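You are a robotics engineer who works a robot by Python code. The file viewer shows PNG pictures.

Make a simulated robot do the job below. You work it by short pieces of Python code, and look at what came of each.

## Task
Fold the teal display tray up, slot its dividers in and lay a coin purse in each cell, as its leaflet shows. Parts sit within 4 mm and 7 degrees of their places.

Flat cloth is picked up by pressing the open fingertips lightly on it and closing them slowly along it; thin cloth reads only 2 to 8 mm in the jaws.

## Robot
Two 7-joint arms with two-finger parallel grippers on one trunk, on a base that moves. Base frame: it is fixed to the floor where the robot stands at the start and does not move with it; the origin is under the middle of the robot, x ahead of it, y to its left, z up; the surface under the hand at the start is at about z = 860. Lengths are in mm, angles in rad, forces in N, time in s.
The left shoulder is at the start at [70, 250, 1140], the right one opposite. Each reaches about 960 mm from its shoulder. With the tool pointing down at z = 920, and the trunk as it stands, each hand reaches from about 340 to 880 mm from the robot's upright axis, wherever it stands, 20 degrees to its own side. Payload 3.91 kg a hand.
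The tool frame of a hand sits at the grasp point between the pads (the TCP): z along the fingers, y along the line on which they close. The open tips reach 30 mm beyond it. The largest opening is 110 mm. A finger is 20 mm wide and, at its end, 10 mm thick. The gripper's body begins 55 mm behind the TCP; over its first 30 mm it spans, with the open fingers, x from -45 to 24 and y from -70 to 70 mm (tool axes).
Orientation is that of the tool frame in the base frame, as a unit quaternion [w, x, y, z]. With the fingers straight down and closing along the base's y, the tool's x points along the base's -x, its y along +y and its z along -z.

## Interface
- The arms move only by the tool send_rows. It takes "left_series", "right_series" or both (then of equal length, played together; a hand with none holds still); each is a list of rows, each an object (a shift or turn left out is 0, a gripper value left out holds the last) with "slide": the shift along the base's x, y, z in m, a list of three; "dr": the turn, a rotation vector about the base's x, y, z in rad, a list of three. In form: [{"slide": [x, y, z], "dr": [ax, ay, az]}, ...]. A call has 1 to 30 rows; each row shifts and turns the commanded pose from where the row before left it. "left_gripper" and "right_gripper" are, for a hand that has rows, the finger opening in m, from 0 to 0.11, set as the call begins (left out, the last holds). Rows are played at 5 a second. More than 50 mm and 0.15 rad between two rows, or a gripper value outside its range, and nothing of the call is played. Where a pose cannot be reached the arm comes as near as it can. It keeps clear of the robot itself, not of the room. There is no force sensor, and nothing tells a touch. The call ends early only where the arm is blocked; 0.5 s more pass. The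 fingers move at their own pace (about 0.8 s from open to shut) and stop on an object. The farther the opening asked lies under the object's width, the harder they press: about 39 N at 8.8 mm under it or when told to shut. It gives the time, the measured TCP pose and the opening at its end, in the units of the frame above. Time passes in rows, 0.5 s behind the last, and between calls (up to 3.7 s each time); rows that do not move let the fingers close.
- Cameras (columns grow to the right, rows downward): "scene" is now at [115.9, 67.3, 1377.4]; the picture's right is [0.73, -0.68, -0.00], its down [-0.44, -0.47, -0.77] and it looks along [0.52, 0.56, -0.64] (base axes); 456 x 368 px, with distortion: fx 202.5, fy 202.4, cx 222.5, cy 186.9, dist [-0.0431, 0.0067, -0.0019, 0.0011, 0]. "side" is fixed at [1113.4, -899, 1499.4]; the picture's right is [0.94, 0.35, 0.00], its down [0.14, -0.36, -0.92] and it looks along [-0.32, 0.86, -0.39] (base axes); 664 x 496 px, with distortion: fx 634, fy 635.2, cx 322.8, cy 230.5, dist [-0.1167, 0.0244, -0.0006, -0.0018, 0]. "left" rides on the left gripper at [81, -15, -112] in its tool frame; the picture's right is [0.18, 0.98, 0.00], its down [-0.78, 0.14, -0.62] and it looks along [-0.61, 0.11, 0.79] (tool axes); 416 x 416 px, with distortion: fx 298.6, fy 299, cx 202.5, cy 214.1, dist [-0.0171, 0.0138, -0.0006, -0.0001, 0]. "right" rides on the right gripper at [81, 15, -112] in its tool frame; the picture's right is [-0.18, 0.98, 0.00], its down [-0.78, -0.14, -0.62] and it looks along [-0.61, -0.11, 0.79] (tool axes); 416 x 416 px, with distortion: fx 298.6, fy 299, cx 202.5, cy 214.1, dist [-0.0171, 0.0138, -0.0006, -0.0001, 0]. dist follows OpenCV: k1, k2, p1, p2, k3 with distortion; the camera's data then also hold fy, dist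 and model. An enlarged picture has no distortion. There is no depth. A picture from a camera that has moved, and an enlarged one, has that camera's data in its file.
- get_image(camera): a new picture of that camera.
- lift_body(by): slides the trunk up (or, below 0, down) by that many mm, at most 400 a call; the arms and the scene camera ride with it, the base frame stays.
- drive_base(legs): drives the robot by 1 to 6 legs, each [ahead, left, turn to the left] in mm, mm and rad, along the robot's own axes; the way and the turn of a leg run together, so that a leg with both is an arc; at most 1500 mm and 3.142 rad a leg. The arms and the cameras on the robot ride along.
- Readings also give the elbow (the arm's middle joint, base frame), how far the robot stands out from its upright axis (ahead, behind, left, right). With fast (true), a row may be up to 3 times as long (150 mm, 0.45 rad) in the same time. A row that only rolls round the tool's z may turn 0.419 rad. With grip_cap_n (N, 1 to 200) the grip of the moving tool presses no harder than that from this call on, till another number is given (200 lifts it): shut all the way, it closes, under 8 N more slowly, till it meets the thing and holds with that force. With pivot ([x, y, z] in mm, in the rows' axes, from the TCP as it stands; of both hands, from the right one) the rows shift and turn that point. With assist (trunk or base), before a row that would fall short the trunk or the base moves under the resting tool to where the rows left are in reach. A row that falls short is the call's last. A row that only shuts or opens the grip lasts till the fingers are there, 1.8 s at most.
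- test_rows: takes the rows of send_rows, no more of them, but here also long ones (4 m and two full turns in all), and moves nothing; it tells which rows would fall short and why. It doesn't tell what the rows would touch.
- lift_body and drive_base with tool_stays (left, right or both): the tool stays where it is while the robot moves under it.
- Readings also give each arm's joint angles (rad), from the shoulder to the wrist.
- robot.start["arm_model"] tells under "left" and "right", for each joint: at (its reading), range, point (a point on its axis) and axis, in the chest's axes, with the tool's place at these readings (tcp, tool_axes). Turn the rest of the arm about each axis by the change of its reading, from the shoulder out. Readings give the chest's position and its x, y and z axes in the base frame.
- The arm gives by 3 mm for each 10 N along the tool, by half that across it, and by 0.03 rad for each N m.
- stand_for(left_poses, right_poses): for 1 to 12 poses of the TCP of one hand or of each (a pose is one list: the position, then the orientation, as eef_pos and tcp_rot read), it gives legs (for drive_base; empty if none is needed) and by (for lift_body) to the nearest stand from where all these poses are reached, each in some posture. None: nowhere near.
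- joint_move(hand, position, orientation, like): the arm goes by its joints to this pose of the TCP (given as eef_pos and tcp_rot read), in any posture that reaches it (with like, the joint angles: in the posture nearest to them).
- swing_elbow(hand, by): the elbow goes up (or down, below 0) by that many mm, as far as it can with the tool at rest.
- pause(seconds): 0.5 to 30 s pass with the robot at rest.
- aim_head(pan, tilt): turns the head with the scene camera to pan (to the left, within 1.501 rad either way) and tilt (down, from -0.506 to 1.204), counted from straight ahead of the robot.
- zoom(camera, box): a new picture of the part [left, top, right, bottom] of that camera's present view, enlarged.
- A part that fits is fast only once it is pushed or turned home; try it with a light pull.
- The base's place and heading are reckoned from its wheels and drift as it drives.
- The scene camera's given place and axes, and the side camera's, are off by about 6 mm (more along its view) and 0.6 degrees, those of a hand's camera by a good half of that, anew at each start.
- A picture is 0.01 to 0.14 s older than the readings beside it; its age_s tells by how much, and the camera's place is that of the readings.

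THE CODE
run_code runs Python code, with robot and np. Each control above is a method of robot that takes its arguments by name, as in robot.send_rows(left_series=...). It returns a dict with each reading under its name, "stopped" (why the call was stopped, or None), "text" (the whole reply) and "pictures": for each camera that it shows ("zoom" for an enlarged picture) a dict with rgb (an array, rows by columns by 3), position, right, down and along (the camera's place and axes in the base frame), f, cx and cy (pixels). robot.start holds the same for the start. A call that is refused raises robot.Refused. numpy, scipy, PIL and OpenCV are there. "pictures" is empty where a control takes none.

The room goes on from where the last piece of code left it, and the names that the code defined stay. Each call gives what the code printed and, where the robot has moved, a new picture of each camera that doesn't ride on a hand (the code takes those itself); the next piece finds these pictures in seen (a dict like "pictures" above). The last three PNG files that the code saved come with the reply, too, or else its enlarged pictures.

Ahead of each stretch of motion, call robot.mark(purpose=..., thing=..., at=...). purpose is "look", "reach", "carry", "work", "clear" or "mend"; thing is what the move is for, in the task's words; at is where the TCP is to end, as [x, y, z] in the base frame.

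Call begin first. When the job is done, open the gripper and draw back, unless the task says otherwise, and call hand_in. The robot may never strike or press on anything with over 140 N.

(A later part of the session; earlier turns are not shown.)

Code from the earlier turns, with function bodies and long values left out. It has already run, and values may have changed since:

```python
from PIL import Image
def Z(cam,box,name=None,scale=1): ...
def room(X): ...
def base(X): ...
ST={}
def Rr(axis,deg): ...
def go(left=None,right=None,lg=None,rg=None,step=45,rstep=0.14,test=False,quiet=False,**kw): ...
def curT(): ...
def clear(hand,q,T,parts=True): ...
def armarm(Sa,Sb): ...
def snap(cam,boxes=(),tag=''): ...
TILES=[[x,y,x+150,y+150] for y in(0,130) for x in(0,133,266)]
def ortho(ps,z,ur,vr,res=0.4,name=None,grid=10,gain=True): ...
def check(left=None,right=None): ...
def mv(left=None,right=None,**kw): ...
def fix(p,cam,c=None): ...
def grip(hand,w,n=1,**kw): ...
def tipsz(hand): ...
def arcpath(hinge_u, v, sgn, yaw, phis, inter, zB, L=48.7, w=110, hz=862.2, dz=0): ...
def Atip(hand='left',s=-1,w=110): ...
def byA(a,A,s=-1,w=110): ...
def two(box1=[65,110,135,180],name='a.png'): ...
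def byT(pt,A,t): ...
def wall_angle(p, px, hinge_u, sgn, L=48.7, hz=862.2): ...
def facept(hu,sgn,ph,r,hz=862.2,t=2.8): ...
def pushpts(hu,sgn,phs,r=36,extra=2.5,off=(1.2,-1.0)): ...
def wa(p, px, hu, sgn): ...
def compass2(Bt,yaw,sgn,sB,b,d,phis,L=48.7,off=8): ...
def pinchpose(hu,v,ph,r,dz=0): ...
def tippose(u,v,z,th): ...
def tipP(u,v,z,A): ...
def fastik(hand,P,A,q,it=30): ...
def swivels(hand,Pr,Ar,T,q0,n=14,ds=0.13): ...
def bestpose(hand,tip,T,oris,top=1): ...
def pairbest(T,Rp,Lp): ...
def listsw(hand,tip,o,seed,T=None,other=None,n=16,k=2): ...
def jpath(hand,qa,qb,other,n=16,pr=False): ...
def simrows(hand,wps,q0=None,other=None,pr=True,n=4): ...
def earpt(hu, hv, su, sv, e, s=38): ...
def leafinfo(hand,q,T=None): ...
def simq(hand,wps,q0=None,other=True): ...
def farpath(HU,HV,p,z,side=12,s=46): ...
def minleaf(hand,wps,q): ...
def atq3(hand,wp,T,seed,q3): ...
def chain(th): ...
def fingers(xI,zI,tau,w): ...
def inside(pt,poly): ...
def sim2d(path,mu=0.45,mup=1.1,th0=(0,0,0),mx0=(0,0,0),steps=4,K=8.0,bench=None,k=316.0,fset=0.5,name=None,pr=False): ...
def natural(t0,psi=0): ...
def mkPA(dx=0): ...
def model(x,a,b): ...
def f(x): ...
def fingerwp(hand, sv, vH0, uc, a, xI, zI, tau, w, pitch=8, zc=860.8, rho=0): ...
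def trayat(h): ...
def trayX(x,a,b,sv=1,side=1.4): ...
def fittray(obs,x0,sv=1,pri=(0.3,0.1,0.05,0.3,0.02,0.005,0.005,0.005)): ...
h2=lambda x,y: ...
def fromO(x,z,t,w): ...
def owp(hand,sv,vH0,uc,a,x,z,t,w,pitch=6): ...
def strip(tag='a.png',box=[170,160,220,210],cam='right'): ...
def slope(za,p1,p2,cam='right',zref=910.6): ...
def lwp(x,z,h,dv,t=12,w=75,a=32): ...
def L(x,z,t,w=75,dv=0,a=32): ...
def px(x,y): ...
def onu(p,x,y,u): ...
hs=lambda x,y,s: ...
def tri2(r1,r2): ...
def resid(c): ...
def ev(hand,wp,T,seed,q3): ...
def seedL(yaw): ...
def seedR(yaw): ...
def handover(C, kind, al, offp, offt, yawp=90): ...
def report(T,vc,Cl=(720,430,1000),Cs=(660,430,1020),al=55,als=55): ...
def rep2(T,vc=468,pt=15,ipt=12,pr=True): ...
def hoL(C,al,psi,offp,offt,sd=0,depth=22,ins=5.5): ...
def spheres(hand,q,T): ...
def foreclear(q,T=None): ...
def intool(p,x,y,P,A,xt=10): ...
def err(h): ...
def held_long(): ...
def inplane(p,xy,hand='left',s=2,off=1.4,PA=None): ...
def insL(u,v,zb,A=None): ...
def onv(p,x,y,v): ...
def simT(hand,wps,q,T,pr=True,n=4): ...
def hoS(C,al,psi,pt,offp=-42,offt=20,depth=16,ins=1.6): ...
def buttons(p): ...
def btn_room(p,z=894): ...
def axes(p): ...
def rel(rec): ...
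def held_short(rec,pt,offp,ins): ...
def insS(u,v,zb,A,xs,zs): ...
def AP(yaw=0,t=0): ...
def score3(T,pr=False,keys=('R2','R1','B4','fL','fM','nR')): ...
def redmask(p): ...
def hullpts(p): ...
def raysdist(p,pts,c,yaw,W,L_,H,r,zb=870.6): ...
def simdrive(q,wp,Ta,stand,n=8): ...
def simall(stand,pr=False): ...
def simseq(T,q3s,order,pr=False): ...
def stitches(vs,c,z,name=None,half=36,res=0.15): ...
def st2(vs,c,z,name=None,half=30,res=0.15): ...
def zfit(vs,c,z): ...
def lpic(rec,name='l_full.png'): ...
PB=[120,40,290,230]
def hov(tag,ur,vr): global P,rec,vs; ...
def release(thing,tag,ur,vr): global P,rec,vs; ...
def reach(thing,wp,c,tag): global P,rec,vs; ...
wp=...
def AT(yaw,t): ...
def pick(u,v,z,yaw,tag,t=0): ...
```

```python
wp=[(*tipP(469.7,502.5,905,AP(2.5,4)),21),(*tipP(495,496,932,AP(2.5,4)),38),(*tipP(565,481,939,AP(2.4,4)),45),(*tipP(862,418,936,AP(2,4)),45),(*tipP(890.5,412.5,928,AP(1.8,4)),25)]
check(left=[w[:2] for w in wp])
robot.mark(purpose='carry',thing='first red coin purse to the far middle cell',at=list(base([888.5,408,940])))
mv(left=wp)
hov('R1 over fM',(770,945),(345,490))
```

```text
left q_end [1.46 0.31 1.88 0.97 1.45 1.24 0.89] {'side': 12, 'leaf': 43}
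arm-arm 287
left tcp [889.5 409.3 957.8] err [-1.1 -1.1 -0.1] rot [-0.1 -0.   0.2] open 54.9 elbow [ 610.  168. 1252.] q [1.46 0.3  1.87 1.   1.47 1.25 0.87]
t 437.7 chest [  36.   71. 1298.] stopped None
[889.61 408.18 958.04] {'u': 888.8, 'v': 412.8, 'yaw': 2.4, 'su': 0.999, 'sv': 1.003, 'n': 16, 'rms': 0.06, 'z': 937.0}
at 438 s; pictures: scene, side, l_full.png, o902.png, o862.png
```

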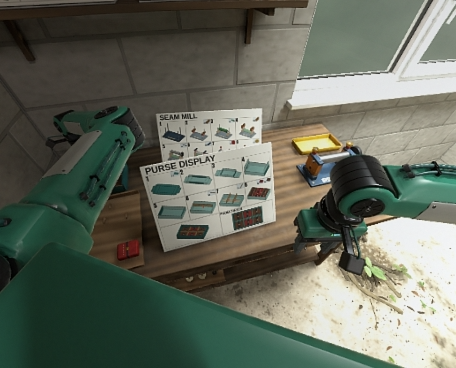

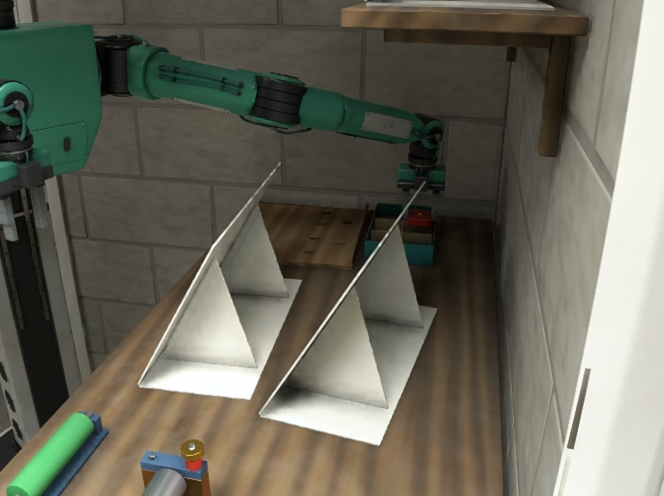

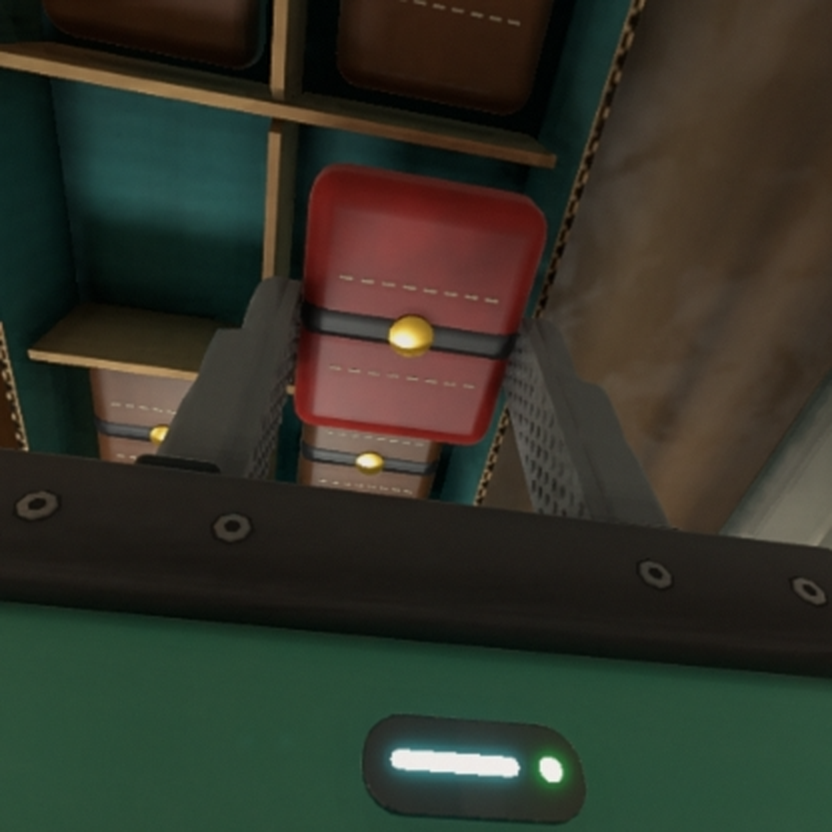

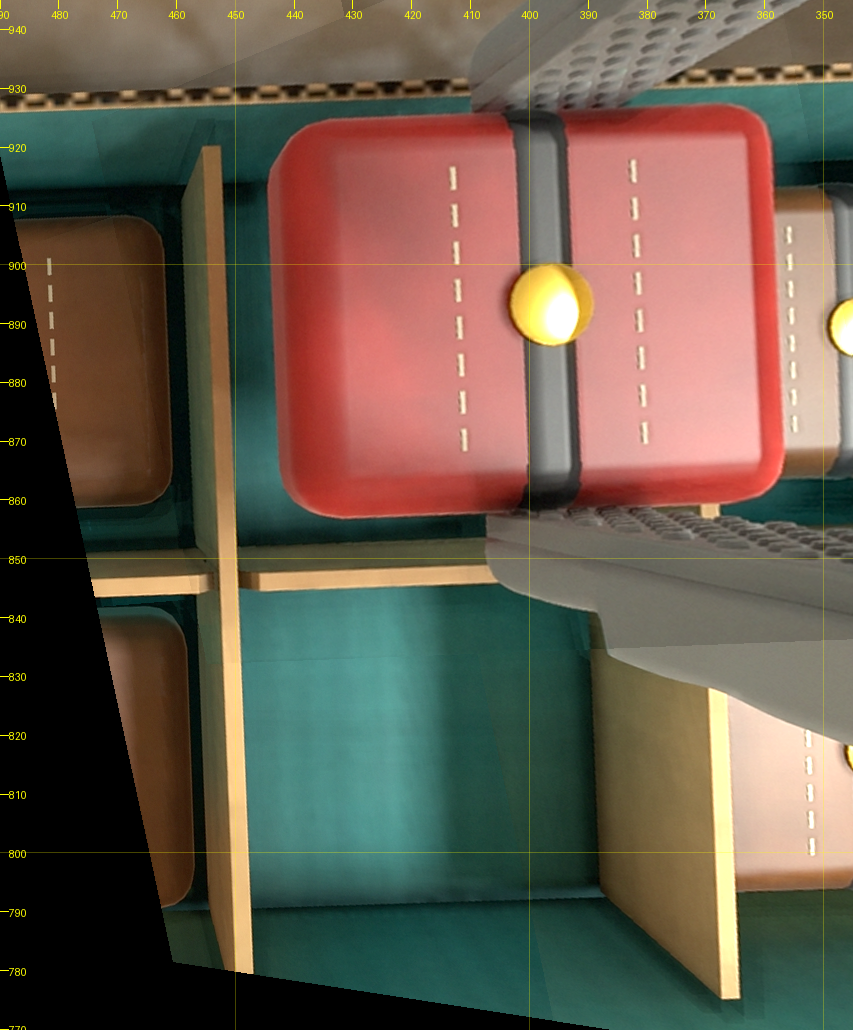

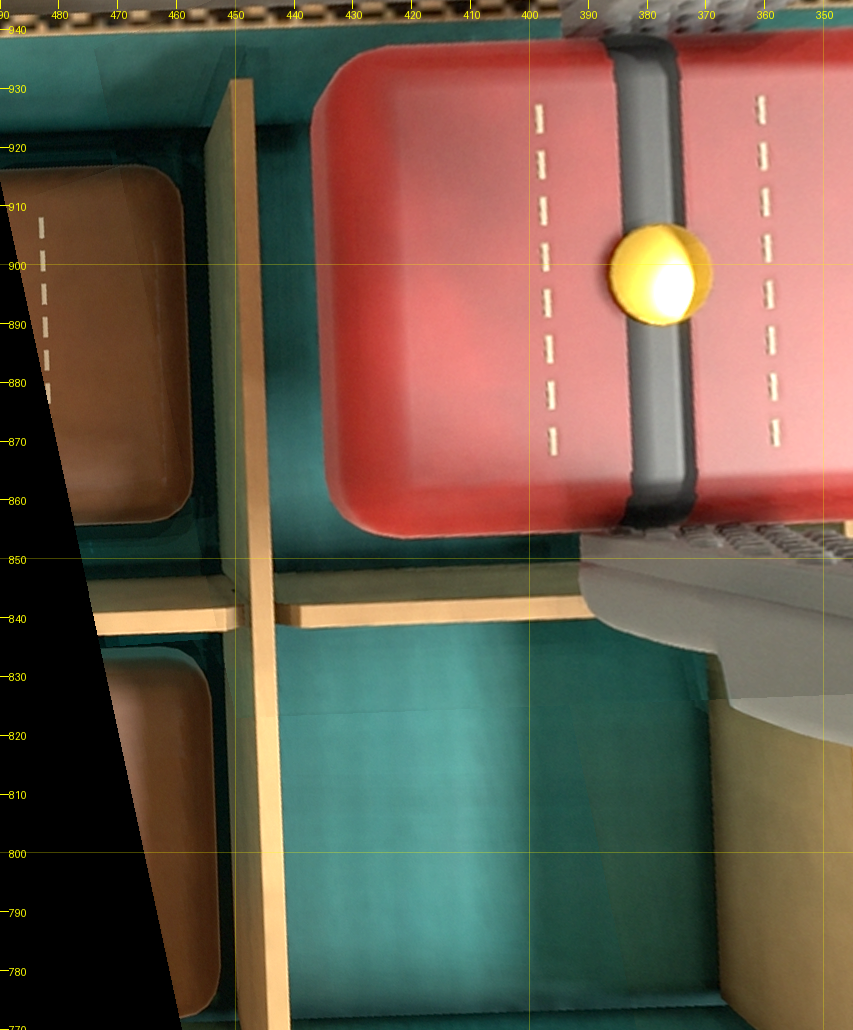

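```python
if mv(left=[tipP(888.9,413.4,911.2,AP(1.5,4))],step=10):
    rec=snap('left',TILES+[PB],'R1 in fM'); vs,P,A_=rel(rec); s=zfit(vs[:1]+vs[-1:],room(P)[:2]+[0,4.6],room(P)[2]-21); print(room(P),s)
    if abs(s['u']-887.4)<2 and abs(s['v']-413.3)<1.5 and room(P)[2]>939.5:
        release('first red coin purse','R1 released',(770,945),(345,490))
```

```text
left tcp [886.7 408.7 940. ] err [-2.3 -2.6 -1.1] rot [-0.1 -0.  -0.1] open 54.9 elbow [ 612.  171. 1241.] q [1.43 0.3  1.88 0.99 1.48 1.23 0.86]
t 438.7 chest [  36.   71. 1298.] stopped None
[887.8  409.16 940.63] {'u': 887.0, 'v': 413.7, 'yaw': 1.8, 'su': 0.997, 'sv': 1.004, 'n': 16, 'rms': 0.05, 'z': 919.6}
left tcp [888.9 409.6 942. ] err [-0.  -1.7  0.9] rot [-0.2  0.1 -0.1] open 67.8 elbow [ 611.  171. 1242.] q [1.43 0.31 1.88 0.98 1.48 1.23 0.86]
t 439.2 chest [  36.   71. 1298.] stopped None
[889.1  409.3  941.28] {'u': 888.0, 'v': 413.0, 'yaw': 1.8, 'su': 0.998, 'sv': 1.003, 'n': 16, 'rms': 0.05, 'z': 884.0}
at 439 s; pictures: scene, side, l_full.png, o902.png
```

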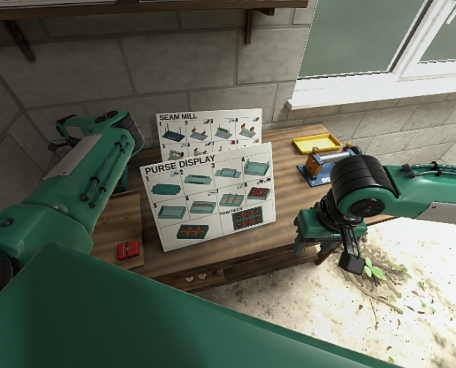

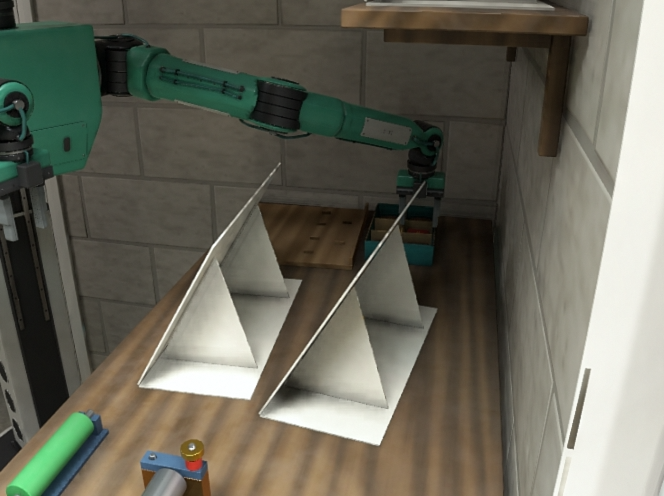

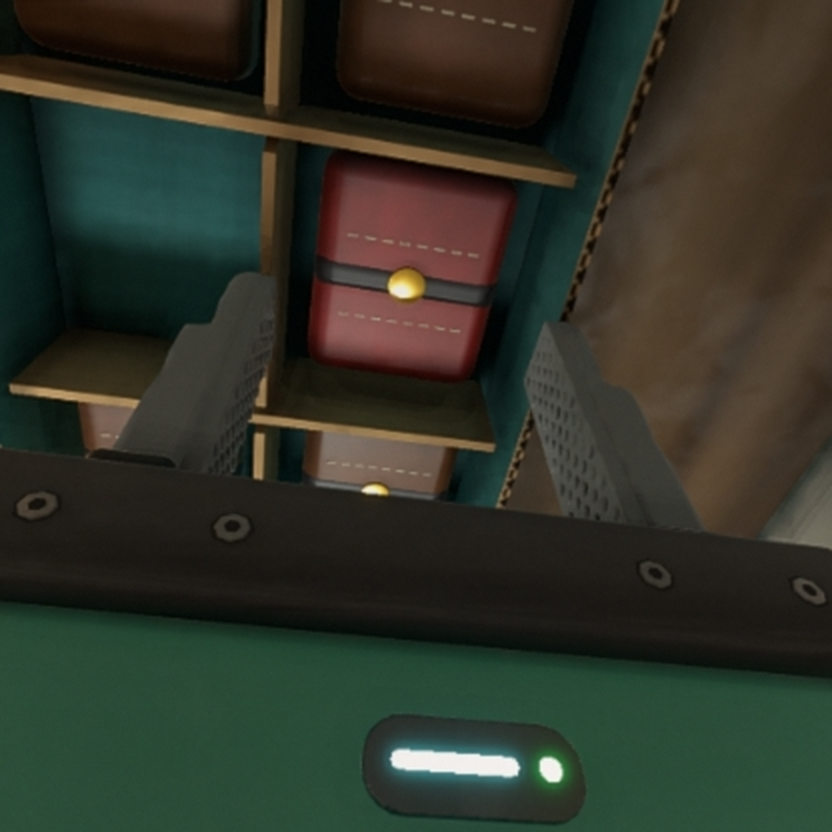

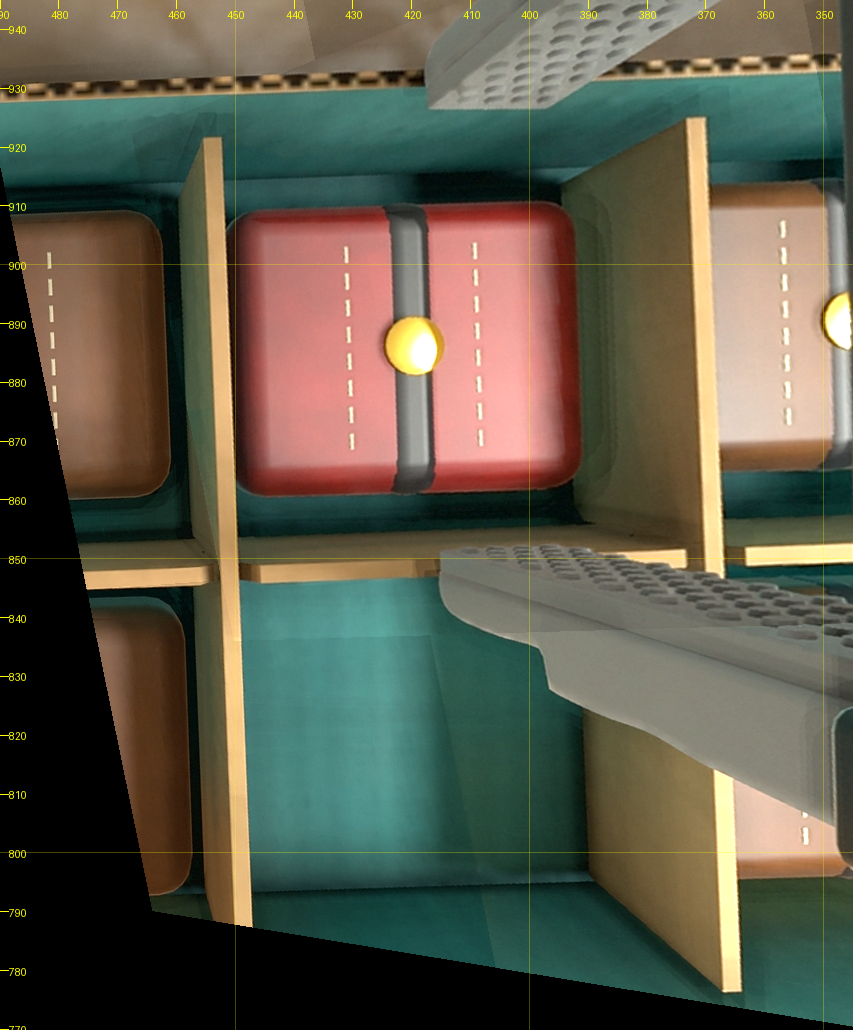

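```python
wp=[(*tipP(887,413,922,AP(1.5,4)),12),(*tipP(852,400,934,AP(2,3.5)),40),(*tipP(555,280,930,AP(4,0.5)),45),(*tipP(496.5,257,916,AP(4)),32)]
check(left=[w[:2] for w in wp]+[tipP(496.5,257,884,AP(4))])
q=simT('left',[w[:2] for w in wp]+[tipP(496.5,257,884,AP(4)),tipP(496.5,257,932,AP(4)),tipP(812,410,930,AP(2)),tipP(812,410,910,AP(2))],np.array(ST['left_joint angles']),curT())
p=fix(robot.get_image(camera='scene')['pictures']['scene'],'scene') if False else None
z=Z('scene',[105,225,160,275]); Image.fromarray(z['rgb']).save('sc.png')
```

```text
left q_end [ 1.54 -0.4   2.25  2.35  2.12  1.12  0.11] {'leaf': 50}
arm-arm 105
   l [887. 411. 952.] [1.44 0.31 1.87 0.98 1.47 1.24 0.87] el [ 613.  171. 1245.] L1 52(3) L2 220(7) {}
   l [852. 398. 964.] [1.49 0.21 1.88 1.19 1.49 1.23 0.76] el [ 605.  133. 1262.] L1 68(3) L2 220(7) {}
   l [555. 280. 960.] [ 1.64 -0.32  2.12  2.26  1.88  1.12  0.2 ] el [ 493.  -48. 1314.] L1 73(8) L2 245(33) {}
   l [496. 257. 946.] [ 1.61 -0.41  2.22  2.4   2.04  1.13  0.12] el [ 463.  -73. 1301.] L1 76(31) L2 271(33) {}
   l [496. 257. 914.] [ 1.55 -0.4   2.26  2.35  2.12  1.11  0.11] el [ 467.  -70. 1276.] L1 67(31) L2 263(19) {}
   l [496. 257. 962.] [ 1.64 -0.42  2.19  2.42  2.    1.14  0.12] el [ 461.  -74. 1314.] L1 81(31) L2 275(33) {}
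   l [812. 410. 960.] [1.54 0.21 1.94 1.34 1.52 1.21 0.61] el [ 606.  131. 1279.] L1 86(3) L2 245(7) {}
   l [812. 410. 940.] [1.51 0.22 1.96 1.32 1.53 1.19 0.62] el [ 606.  134. 1267.] L1 73(3) L2 240(7) {}
at 439 s; pictures: sc.png
```

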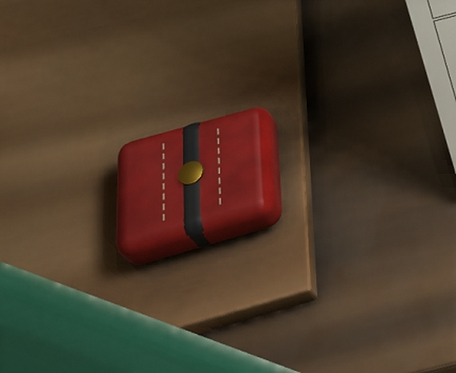

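```python
am=robot.start['arm_model']['left']
js=am['joints'] if isinstance(am,dict) and 'joints' in am else am
try: print([j['range'] for j in js])
except Exception as e: print(am)
go(left=wp+[tipP(496.5,257,884,AP(4))],test=True)
```

```text
{'at': [2.03174, 0.03892, 1.18124, 2.26212, 0.991, 1.53886, 0.75852], 'range': [[-1.15192, 2.96706], [-0.40143, 2.56563], [-2.56563, 2.56563], [0.03491, 2.51327], [-2.86234, 2.86234], [-2.00713, 2.00713], [-3.00197, 3.00197]], 'point': [[66.0, 173.1, 0.8], [66.0, 248.7, 0.8], [173.2, 253.3, 54.6], [419.3, 282.6, 186.4], [344.6, 376.3, 193.2], [162.1, 549.3, 184.3], [162.4, 549.4, 129.3]], 'axis': [[0.0, -1.0, -0.0011], [-0.4479, -0.001, 0.8941], [-0.8934, -0.0384, -0.4476], [-0.4011, -0.3804, 0.8333], [0.7254, -0.6874, 0.0353], [-0.6877, -0.726, -0.005], [-0.006, -0.0013, 1.0]], 'slides': [False, False, False, False, False, False, False], 'tcp': [163.2, 549.5, -5.7], 'tool_axes': [[-1.0, -0.0001, -0.006], [-0.0001, 1.0, 0.0013], [0.006, 0.0013, -1.0]]}
14 rows: every row is in reach
at 439 s; pictures: scene, side
```

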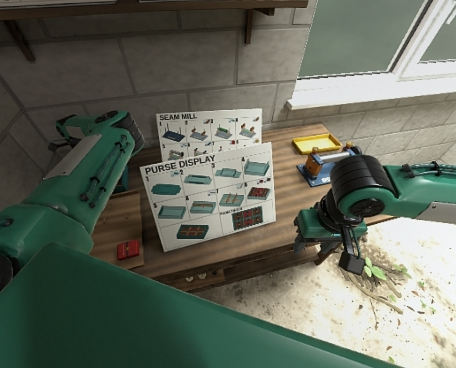

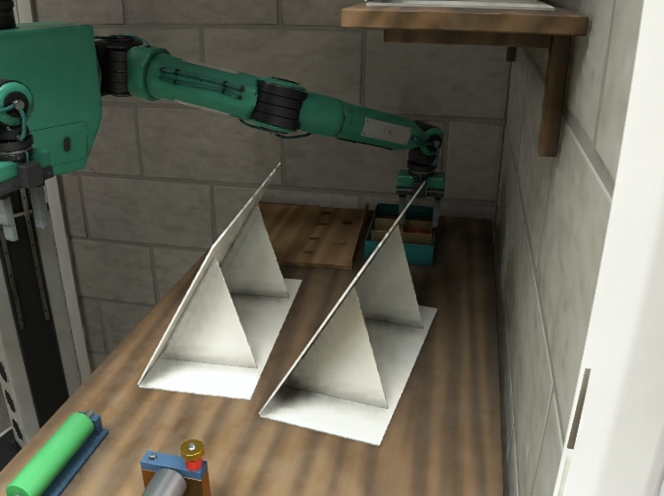

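```python
T=curT(); q0=np.array([1.55,-0.4,2.26,2.35,2.12,1.11,0.11]); So=spheres('right',np.array(ST['right_joint angles']),T)[0]
for tip in ((496.5,257,884),(496.5,257,930)):
    print(tip)
    rs=swivels('left',*tipP(*tip,AP(4)),T,q0,10,0.1)
    for x in rs:
        q=x[1]; d,S=clear('left',q,T,False)
        print(round(x[0],2),q.round(2),S[3,:3].round(),leafinfo('left',q,T),{k:round(v) for k,v in d.items() if v<60},round(armarm(S,So)))
```

```text
(496.5, 257, 884)
51.14 [ 1.72 -0.23  2.44  2.35  2.12  0.9  -0.05] [ 513.  -26. 1343.] L1 67(31) L2 263(19) {} 183
49.23 [ 1.68 -0.28  2.4   2.35  2.12  0.95 -0.01] [ 502.  -39. 1327.] L1 67(31) L2 263(19) {} 165
35.6 [ 1.76 -0.19  2.48  2.35  2.13  0.84 -0.09] [ 523.  -11. 1358.] L1 67(31) L2 263(19) {} 201
32.25 [ 1.64 -0.32  2.35  2.35  2.11  1.01  0.03] [ 491.  -50. 1311.] L1 67(31) L2 263(19) {} 148
20.97 [ 1.8  -0.14  2.51  2.35  2.14  0.79 -0.14] [ 533.    4. 1372.] L1 67(31) L2 263(19) {} 221
16.16 [ 1.59 -0.36  2.31  2.35  2.11  1.06  0.07] [ 479.  -60. 1294.] L1 67(31) L2 263(19) {} 128
7.28 [ 1.83 -0.09  2.55  2.35  2.15  0.74 -0.19] [ 541.   20. 1385.] L1 67(31) L2 263(19) {} 237
1.06 [ 1.55 -0.4   2.26  2.35  2.12  1.11  0.11] [ 467.  -69. 1277.] L1 67(31) L2 263(19) {} 108
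-5.44 [ 1.86 -0.05  2.58  2.35  2.17  0.69 -0.24] [ 549.   37. 1397.] L1 67(31) L2 263(19) {} 252
-12.96 [ 1.5  -0.43  2.21  2.35  2.12  1.16  0.14] [ 455.  -76. 1260.] L1 67(31) L2 263(19) {} 90
-17.19 [ 1.89  0.    2.61  2.35  2.2   0.64 -0.29] [ 557.   54. 1408.] L1 67(31) L2 263(19) {} 266
-25.84 [ 1.45 -0.47  2.16  2.35  2.13  1.21  0.18] [ 443.  -82. 1243.] L1 67(31) L2 263(19) {} 74
-27.95 [ 1.92  0.05  2.64  2.35  2.23  0.59 -0.35] [ 563.   71. 1418.] L1 67(31) L2 263(19) {} 279
-37.55 [ 1.4  -0.5   2.11  2.35  2.14  1.26  0.21] [ 431.  -87. 1226.] L1 67(31) L2 263(19) {} 60
-48.04 [ 1.34 -0.52  2.05  2.35  2.15  1.31  0.24] [ 419.  -90. 1209.] L1 67(31) L2 263(19) {} 49
-57.31 [ 1.29 -0.54  2.    2.35  2.16  1.36  0.27] [ 407.  -92. 1192.] L1 67(31) L2 263(19) {} 38
-65.36 [ 1.23 -0.56  1.94  2.35  2.17  1.41  0.31] [ 396.  -92. 1176.] L1 67(31) L2 263(19) {} 28
-72.19 [ 1.17 -0.58  1.88  2.35  2.18  1.45  0.34] [ 384.  -92. 1160.] L1 67(31) L2 263(19) {} 23
-77.81 [ 1.12 -0.6   1.83  2.35  2.2   1.49  0.37] [ 373.  -90. 1144.] L1 67(31) L2 263(19) {'chest': 53} 22
-82.24 [ 1.06 -0.61  1.77  2.35  2.21  1.54  0.4 ] [ 362.  -87. 1129.] L1 67(31) L2 263(19) {'chest': 45} 26
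-85.5 [ 1.   -0.62  1.71  2.35  2.23  1.58  0.43] [ 351.  -84. 1114.] L1 67(31) L2 263(19) {'chest': 37} 34
(496.5, 257, 930)
38.05 [ 1.91 -0.17  2.46  2.42  2.01  0.79 -0.08] [ 516.    1. 1417.] L1 80(31) L2 275(33) {} 218
38.05 [ 1.87 -0.22  2.42  2.42  2.    0.84 -0.04] [ 508.  -15. 1402.] L1 80(31) L2 275(33) {} 198
38.05 [ 1.83 -0.26  2.38  2.42  2.    0.9  -0.  ] [ 500.  -29. 1385.] L1 80(31) L2 275(33) {} 178
38.05 [ 1.79 -0.3   2.34  2.42  1.99  0.96  0.03] [ 491.  -42. 1368.] L1 80(31) L2 275(33) {} 159
30.11 [ 1.95 -0.12  2.49  2.42  2.02  0.73 -0.12] [ 523.   18. 1432.] L1 80(31) L2 275(33) {} 236
22.82 [ 1.74 -0.34  2.29  2.42  2.    1.02  0.06] [ 481.  -54. 1351.] L1 80(31) L2 275(33) {} 142
17.18 [ 1.99 -0.08  2.52  2.42  2.04  0.67 -0.16] [ 530.   36. 1445.] L1 80(31) L2 275(33) {} 251
7.68 [ 1.69 -0.38  2.25  2.42  2.    1.08  0.09] [ 472.  -65. 1332.] L1 80(31) L2 275(33) {} 126
5.23 [ 2.02 -0.03  2.55  2.42  2.06  0.62 -0.21] [ 536.   54. 1457.] L1 80(31) L2 275(33) {} 266
-5.68 [ 2.05  0.02  2.58  2.42  2.08  0.56 -0.26] [ 541.   72. 1468.] L1 80(31) L2 275(33) {} 281
-6.41 [ 1.64 -0.42  2.2   2.42  2.    1.13  0.12] [ 462.  -73. 1314.] L1 80(31) L2 275(33) {} 112
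-19.35 [ 1.59 -0.45  2.15  2.42  2.01  1.19  0.15] [ 452.  -81. 1296.] L1 80(31) L2 275(33) {} 97
-31.13 [ 1.54 -0.48  2.1   2.42  2.02  1.24  0.17] [ 442.  -87. 1277.] L1 80(31) L2 275(33) {} 80
-41.73 [ 1.49 -0.51  2.05  2.42  2.02  1.3   0.2 ] [ 433.  -91. 1259.] L1 80(31) L2 275(33) {} 64
-51.12 [ 1.43 -0.53  2.    2.42  2.03  1.35  0.23] [ 423.  -95. 1241.] L1 80(31) L2 275(33) {} 50
-59.29 [ 1.37 -0.55  1.94  2.42  2.04  1.4   0.25] [ 413.  -97. 1222.] L1 80(31) L2 275(33) {} 39
-66.26 [ 1.31 -0.57  1.88  2.42  2.06  1.45  0.28] [ 403.  -97. 1205.] L1 80(31) L2 275(33) {} 33
-72.02 [ 1.26 -0.58  1.83  2.42  2.07  1.5   0.3 ] [ 394.  -97. 1187.] L1 80(31) L2 275(33) {} 23
-76.59 [ 1.2  -0.59  1.77  2.42  2.08  1.54  0.33] [ 384.  -96. 1170.] L1 80(31) L2 275(33) {} 18
-79.99 [ 1.14 -0.6   1.71  2.42  2.1   1.59  0.36] [ 375.  -93. 1153.] L1 80(31) L2 275(33) {'chest': 55} 18
-82.23 [ 1.08 -0.61  1.66  2.42  2.11  1.64  0.38] [ 366.  -89. 1136.] L1 80(31) L2 275(33) {'chest': 48} 22
at 439 s; pictures: none, as the robot has not moved
```

```python
reach('second red coin purse',wp,(495,254),'R2 hover')
print(leafinfo('left',np.array(ST['left_joint angles']),curT()))
```

```text
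left tcp [496.4 255.2 946.2] err [-0.1 -1.8  0.2] rot [ 0.4 -0.1 -0.2] open 67.8 elbow [ 479.  -60. 1335.] q [ 1.69 -0.35  2.31  2.4   2.06  1.03  0.04]
t 443.0 chest [  36.   70. 1302.] stopped None
[496.99 255.08 945.57] {'u': 497.0, 'v': 255.3, 'yaw': 4.4, 'su': 0.999, 'sv': 1.002, 'n': 16, 'rms': 0.04, 'z': 893.2}
delta [  0.01   0.22 -52.37] -> cmd tip 497.10568256878804 256.71649360860135 884.9250127144318
L1 77(31) L2 273(33)
at 443 s; pictures: scene, side, l_full.png
```

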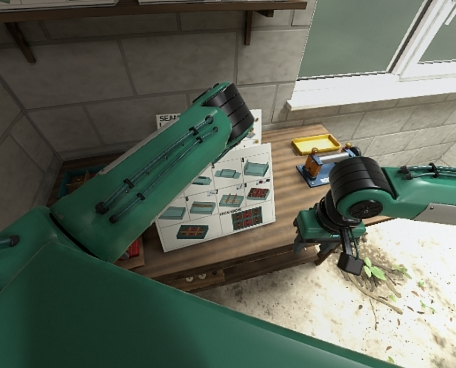

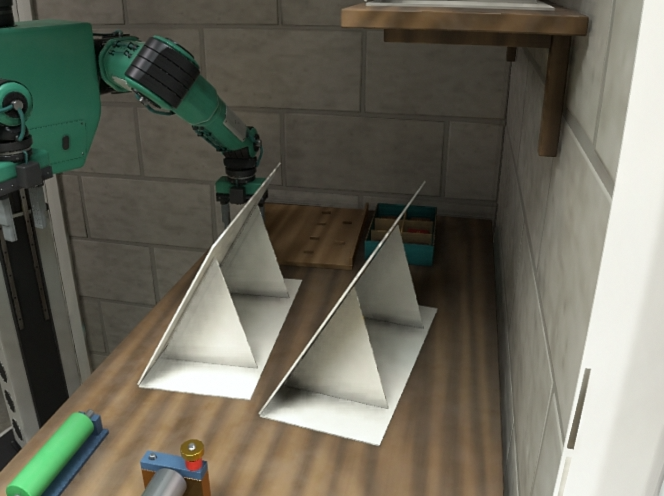

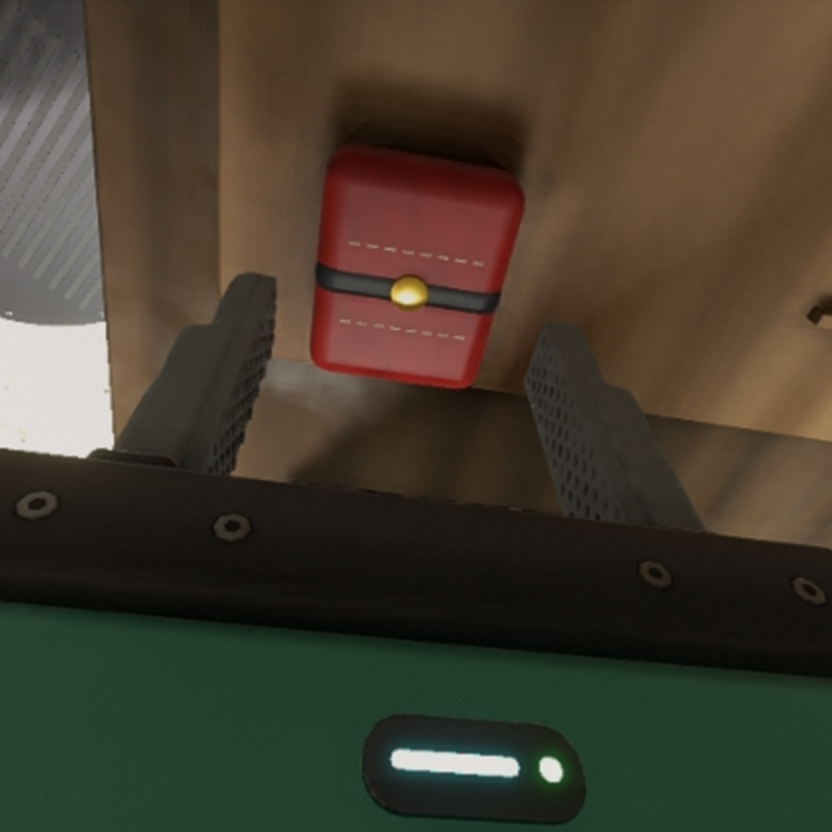

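```python
r_=pick(496.9,257.2,885.0,4.4,'R2')
wp=[(*tipP(497.2,257.6,905,AP(4.4)),21),(*tipP(518,272,932,AP(4.2)),38),(*tipP(580,306,939,AP(3.7)),45),(*tipP(787,400,936,AP(2.2)),45),(*tipP(812.8,413,928,AP(1.9)),25)]
check(left=[w[:2] for w in wp])
if 54<ST['left_opening']<56:
    robot.mark(purpose='carry',thing='second red coin purse to the near middle cell',at=list(base([811.5,410.5,940])))
    mv(left=wp)
    hov('R2 over nM',(755,930),(345,490))
```

```text
left tcp [496.1 255.1 914. ] err [-0.8 -2.1 -1. ] rot [ 0.2 -0.1  0.1] open 67.8 elbow [ 484.  -56. 1309.] q [ 1.62 -0.34  2.35  2.35  2.13  1.02  0.04]
t 443.8 chest [  36.   70. 1302.] stopped None
left tcp [496.  255.5 914.1] err [-0.9 -1.7 -0.9] rot [ 0.   0.2 -0. ] open 55.2 elbow [ 486.  -53. 1306.] q [ 1.62 -0.33  2.34  2.35  2.13  1.02  0.04]
t 444.4 chest [  36.   70. 1302.] stopped None
[496.54 255.64 913.99] {'u': 495.9, 'v': 256.0, 'yaw': 4.5, 'su': 0.996, 'sv': 1.003, 'n': 16, 'rms': 0.04, 'z': 893.1} rel [ -0.64   0.36 -20.89]
left q_end [1.57 0.24 2.   1.33 1.46 1.16 0.62] {}
arm-arm 144
left tcp [811.1 411.3 957.3] err [-1.7 -1.7 -0.7] rot [ 0.3 -0.2  0.1] open 55.2 elbow [ 607.  136. 1299.] q [1.59 0.23 2.   1.36 1.46 1.15 0.6 ]
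t 448.1 chest [  37.   70. 1297.] stopped None
[811.46 410.59 956.71] {'u': 810.9, 'v': 410.9, 'yaw': 2.0, 'su': 0.998, 'sv': 1.001, 'n': 14, 'rms': 0.06, 'z': 935.7}
at 448 s; pictures: scene, side, l_full.png, o902.png, o862.png
```

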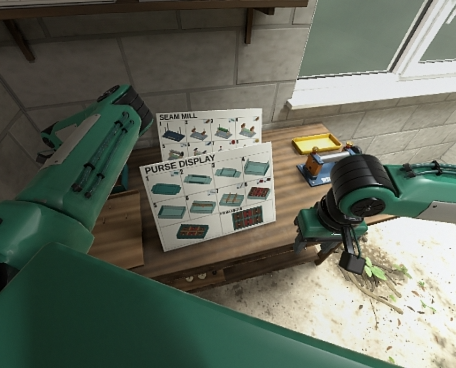

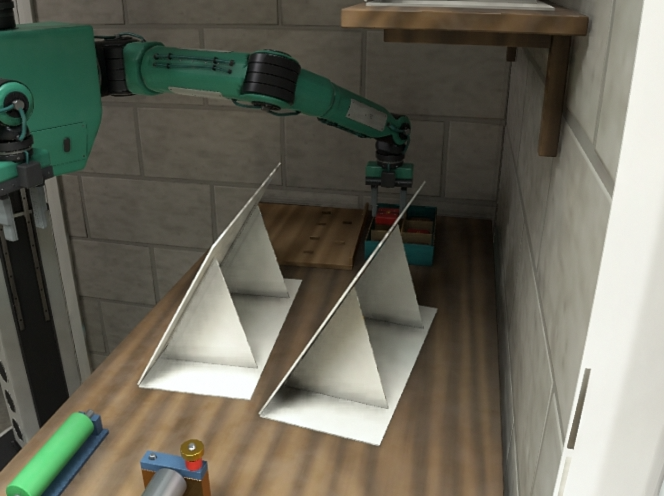

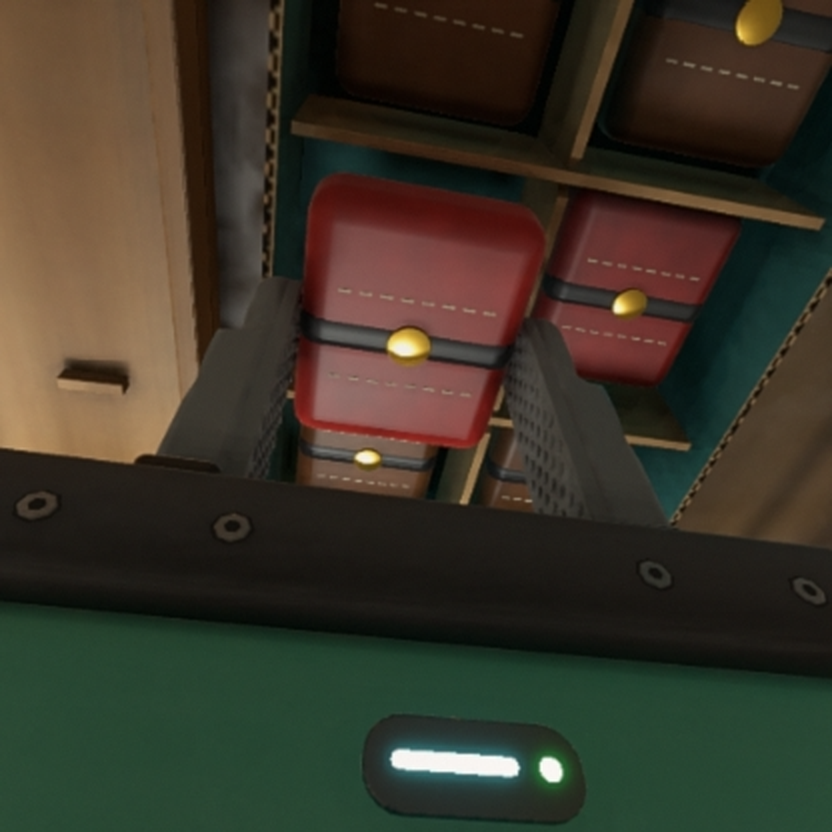

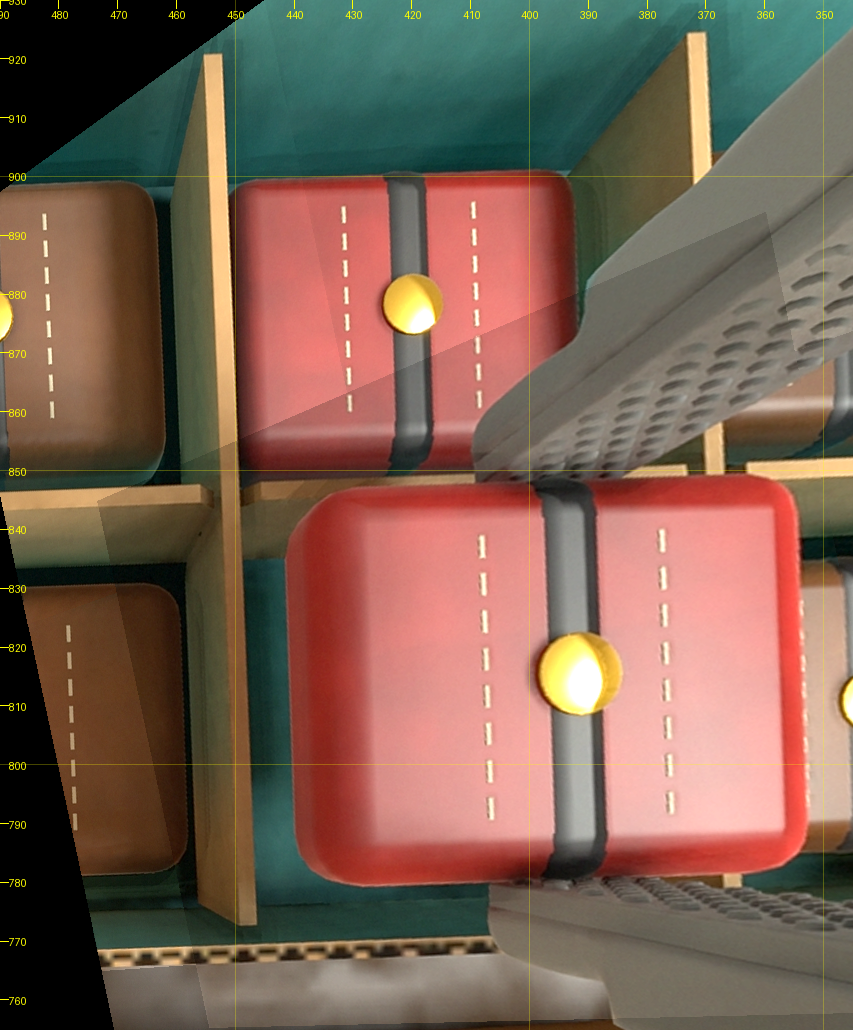

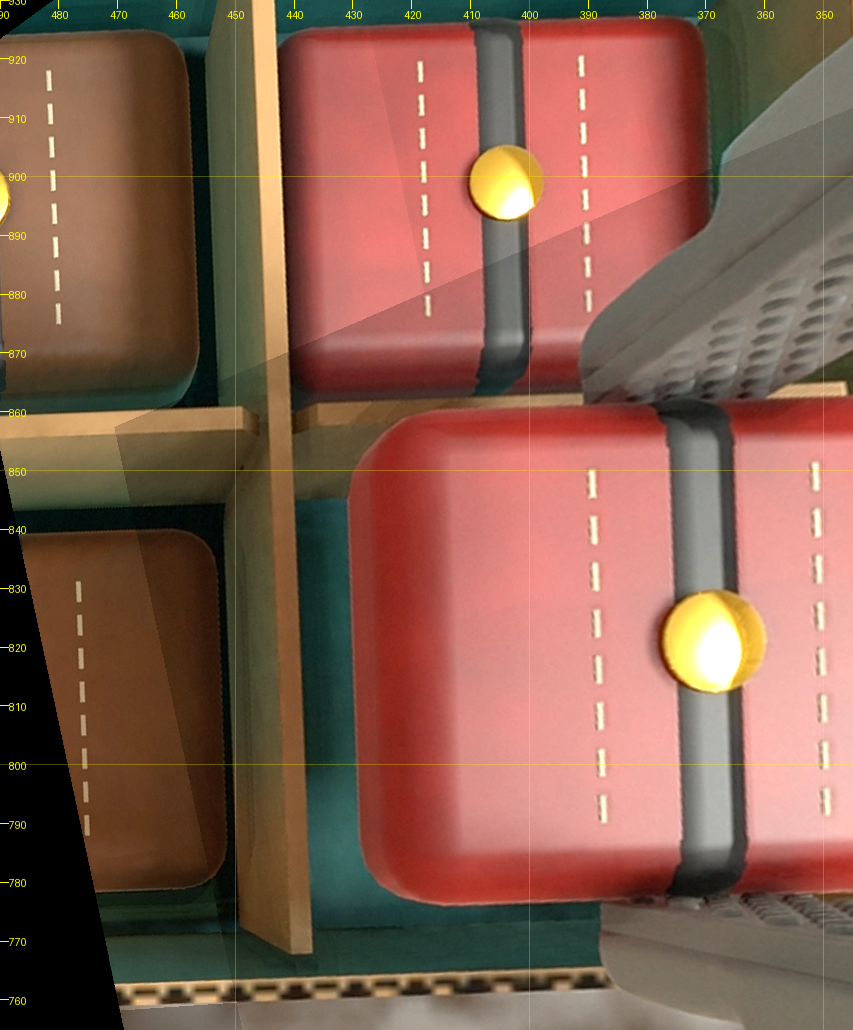

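```python
if mv(left=[tipP(812.3,412.9,910.8,AP(1.9))],step=10):
    rec=snap('left',TILES+[PB],'R2 in nM'); vs,P,A_=rel(rec); s=zfit(vs[:1]+vs[-1:],room(P)[:2],room(P)[2]-21); print(room(P),s)
    if abs(s['u']-810.3)<2 and abs(s['v']-410.6)<1.5 and room(P)[2]>939.0:
        release('second red coin purse','R2 released',(755,930),(345,490))
```

```text
left tcp [811.2 410.9 940.7] err [-1.1 -2.  -0.1] rot [ 0.2 -0.1  0.1] open 55.2 elbow [ 608.  139. 1286.] q [1.56 0.23 2.02 1.34 1.48 1.13 0.6 ]
t 449.0 chest [  37.   70. 1297.] stopped None
[810.98 410.18 940.65] {'u': 810.3, 'v': 410.5, 'yaw': 2.0, 'su': 0.997, 'sv': 1.002, 'n': 16, 'rms': 0.03, 'z': 919.7}
left tcp [811.2 410.4 940.6] err [-1.1 -2.5 -0.2] rot [ 0.2 -0.   0.1] open 68.2 elbow [ 607.  138. 1286.] q [1.56 0.23 2.02 1.34 1.47 1.13 0.61]
t 449.5 chest [  37.   70. 1297.] stopped None
[811.55 410.42 939.68] {'u': 811.3, 'v': 411.1, 'yaw': 2.1, 'su': 0.998, 'sv': 1.002, 'n': 16, 'rms': 0.05, 'z': 884.1}
at 450 s; pictures: scene, side, l_full.png, o902.png
```

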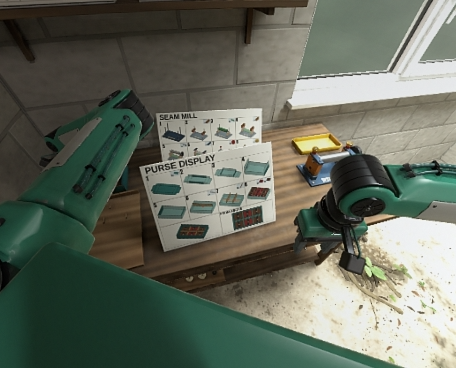

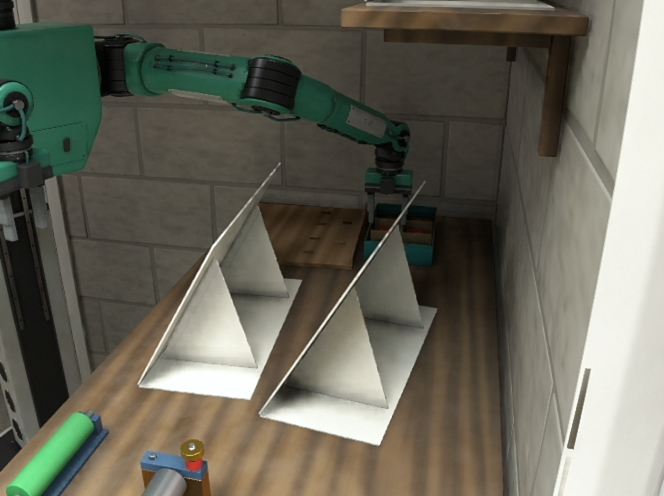

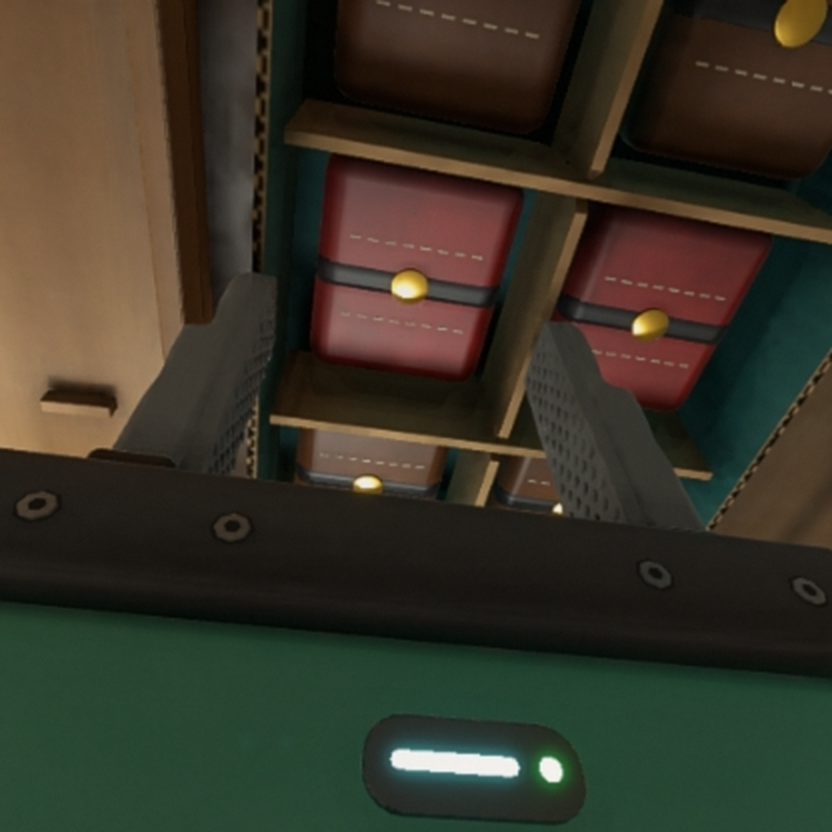

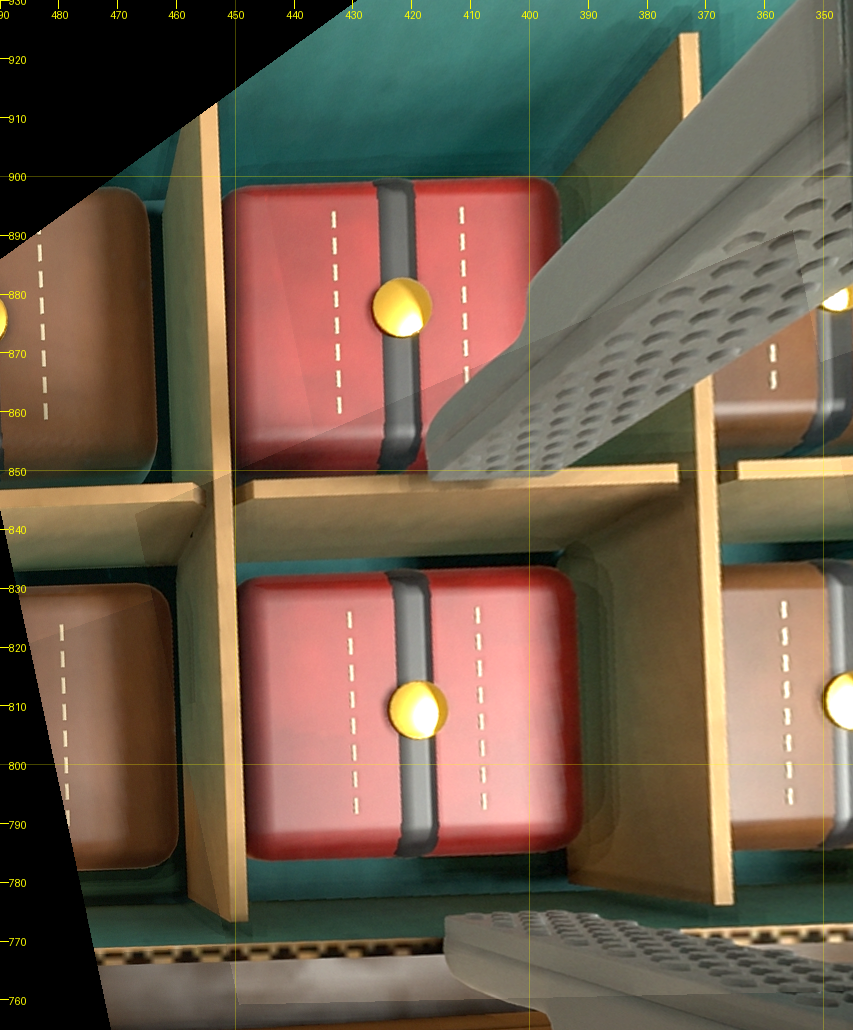

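```python
A=AP(2.0)
robot.mark(purpose='mend',thing='two left brown coin purses, slide them to the centres of their cells',at=list(base([846.7,476,915])))
wp=[(*tipP(816,419,920,A),12),(*tipP(843,466,920,A),30),(*tipP(848,475,908,A),16),(*tipP(848,475.3,890,A),10)]
check(left=[w[:2] for w in wp])
mv(left=wp)
rec=snap('left',TILES+[[30,60,200,230],[220,80,390,250]],'left pair hover'); vs,P,A_=rel(rec); print(room(P))
for nm,c in (('nL',(808,489)),('fL',(885,493))):
    try: print(nm,zfit(vs,c,884))
    except Exception as e: print(nm,'fail',e)
lpic(rec); ortho(vs,884,(755,940),(425,570),0.18,'o884.png'); o=ortho(vs,909.5,(755,940),(425,570),0.18,'o909.png')
```

```text
left q_end [1.46 0.43 2.02 1.03 1.44 1.18 0.7 ] {'side': 28}
arm-arm 305
left tcp [848.8 472.  919.4] err [ 0.8 -3.3 -0.6] rot [ 0.2 -0.   0. ] open 68.3 elbow [ 619.  214. 1251.] q [1.47 0.42 2.01 1.06 1.45 1.17 0.69]
t 451.8 chest [  37.   71. 1297.] stopped None
[848.6  471.88 919.19]
nL {'u': 808.1, 'v': 488.4, 'yaw': 1.9, 'su': 0.999, 'sv': 1.002, 'n': 14, 'rms': 0.07, 'z': 884.9}
fL {'u': 885.9, 'v': 492.7, 'yaw': 2.4, 'su': 0.998, 'sv': 1.002, 'n': 14, 'rms': 0.09, 'z': 884.4}
at 452 s; pictures: scene, side, l_full.png, o884.png, o909.png
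```

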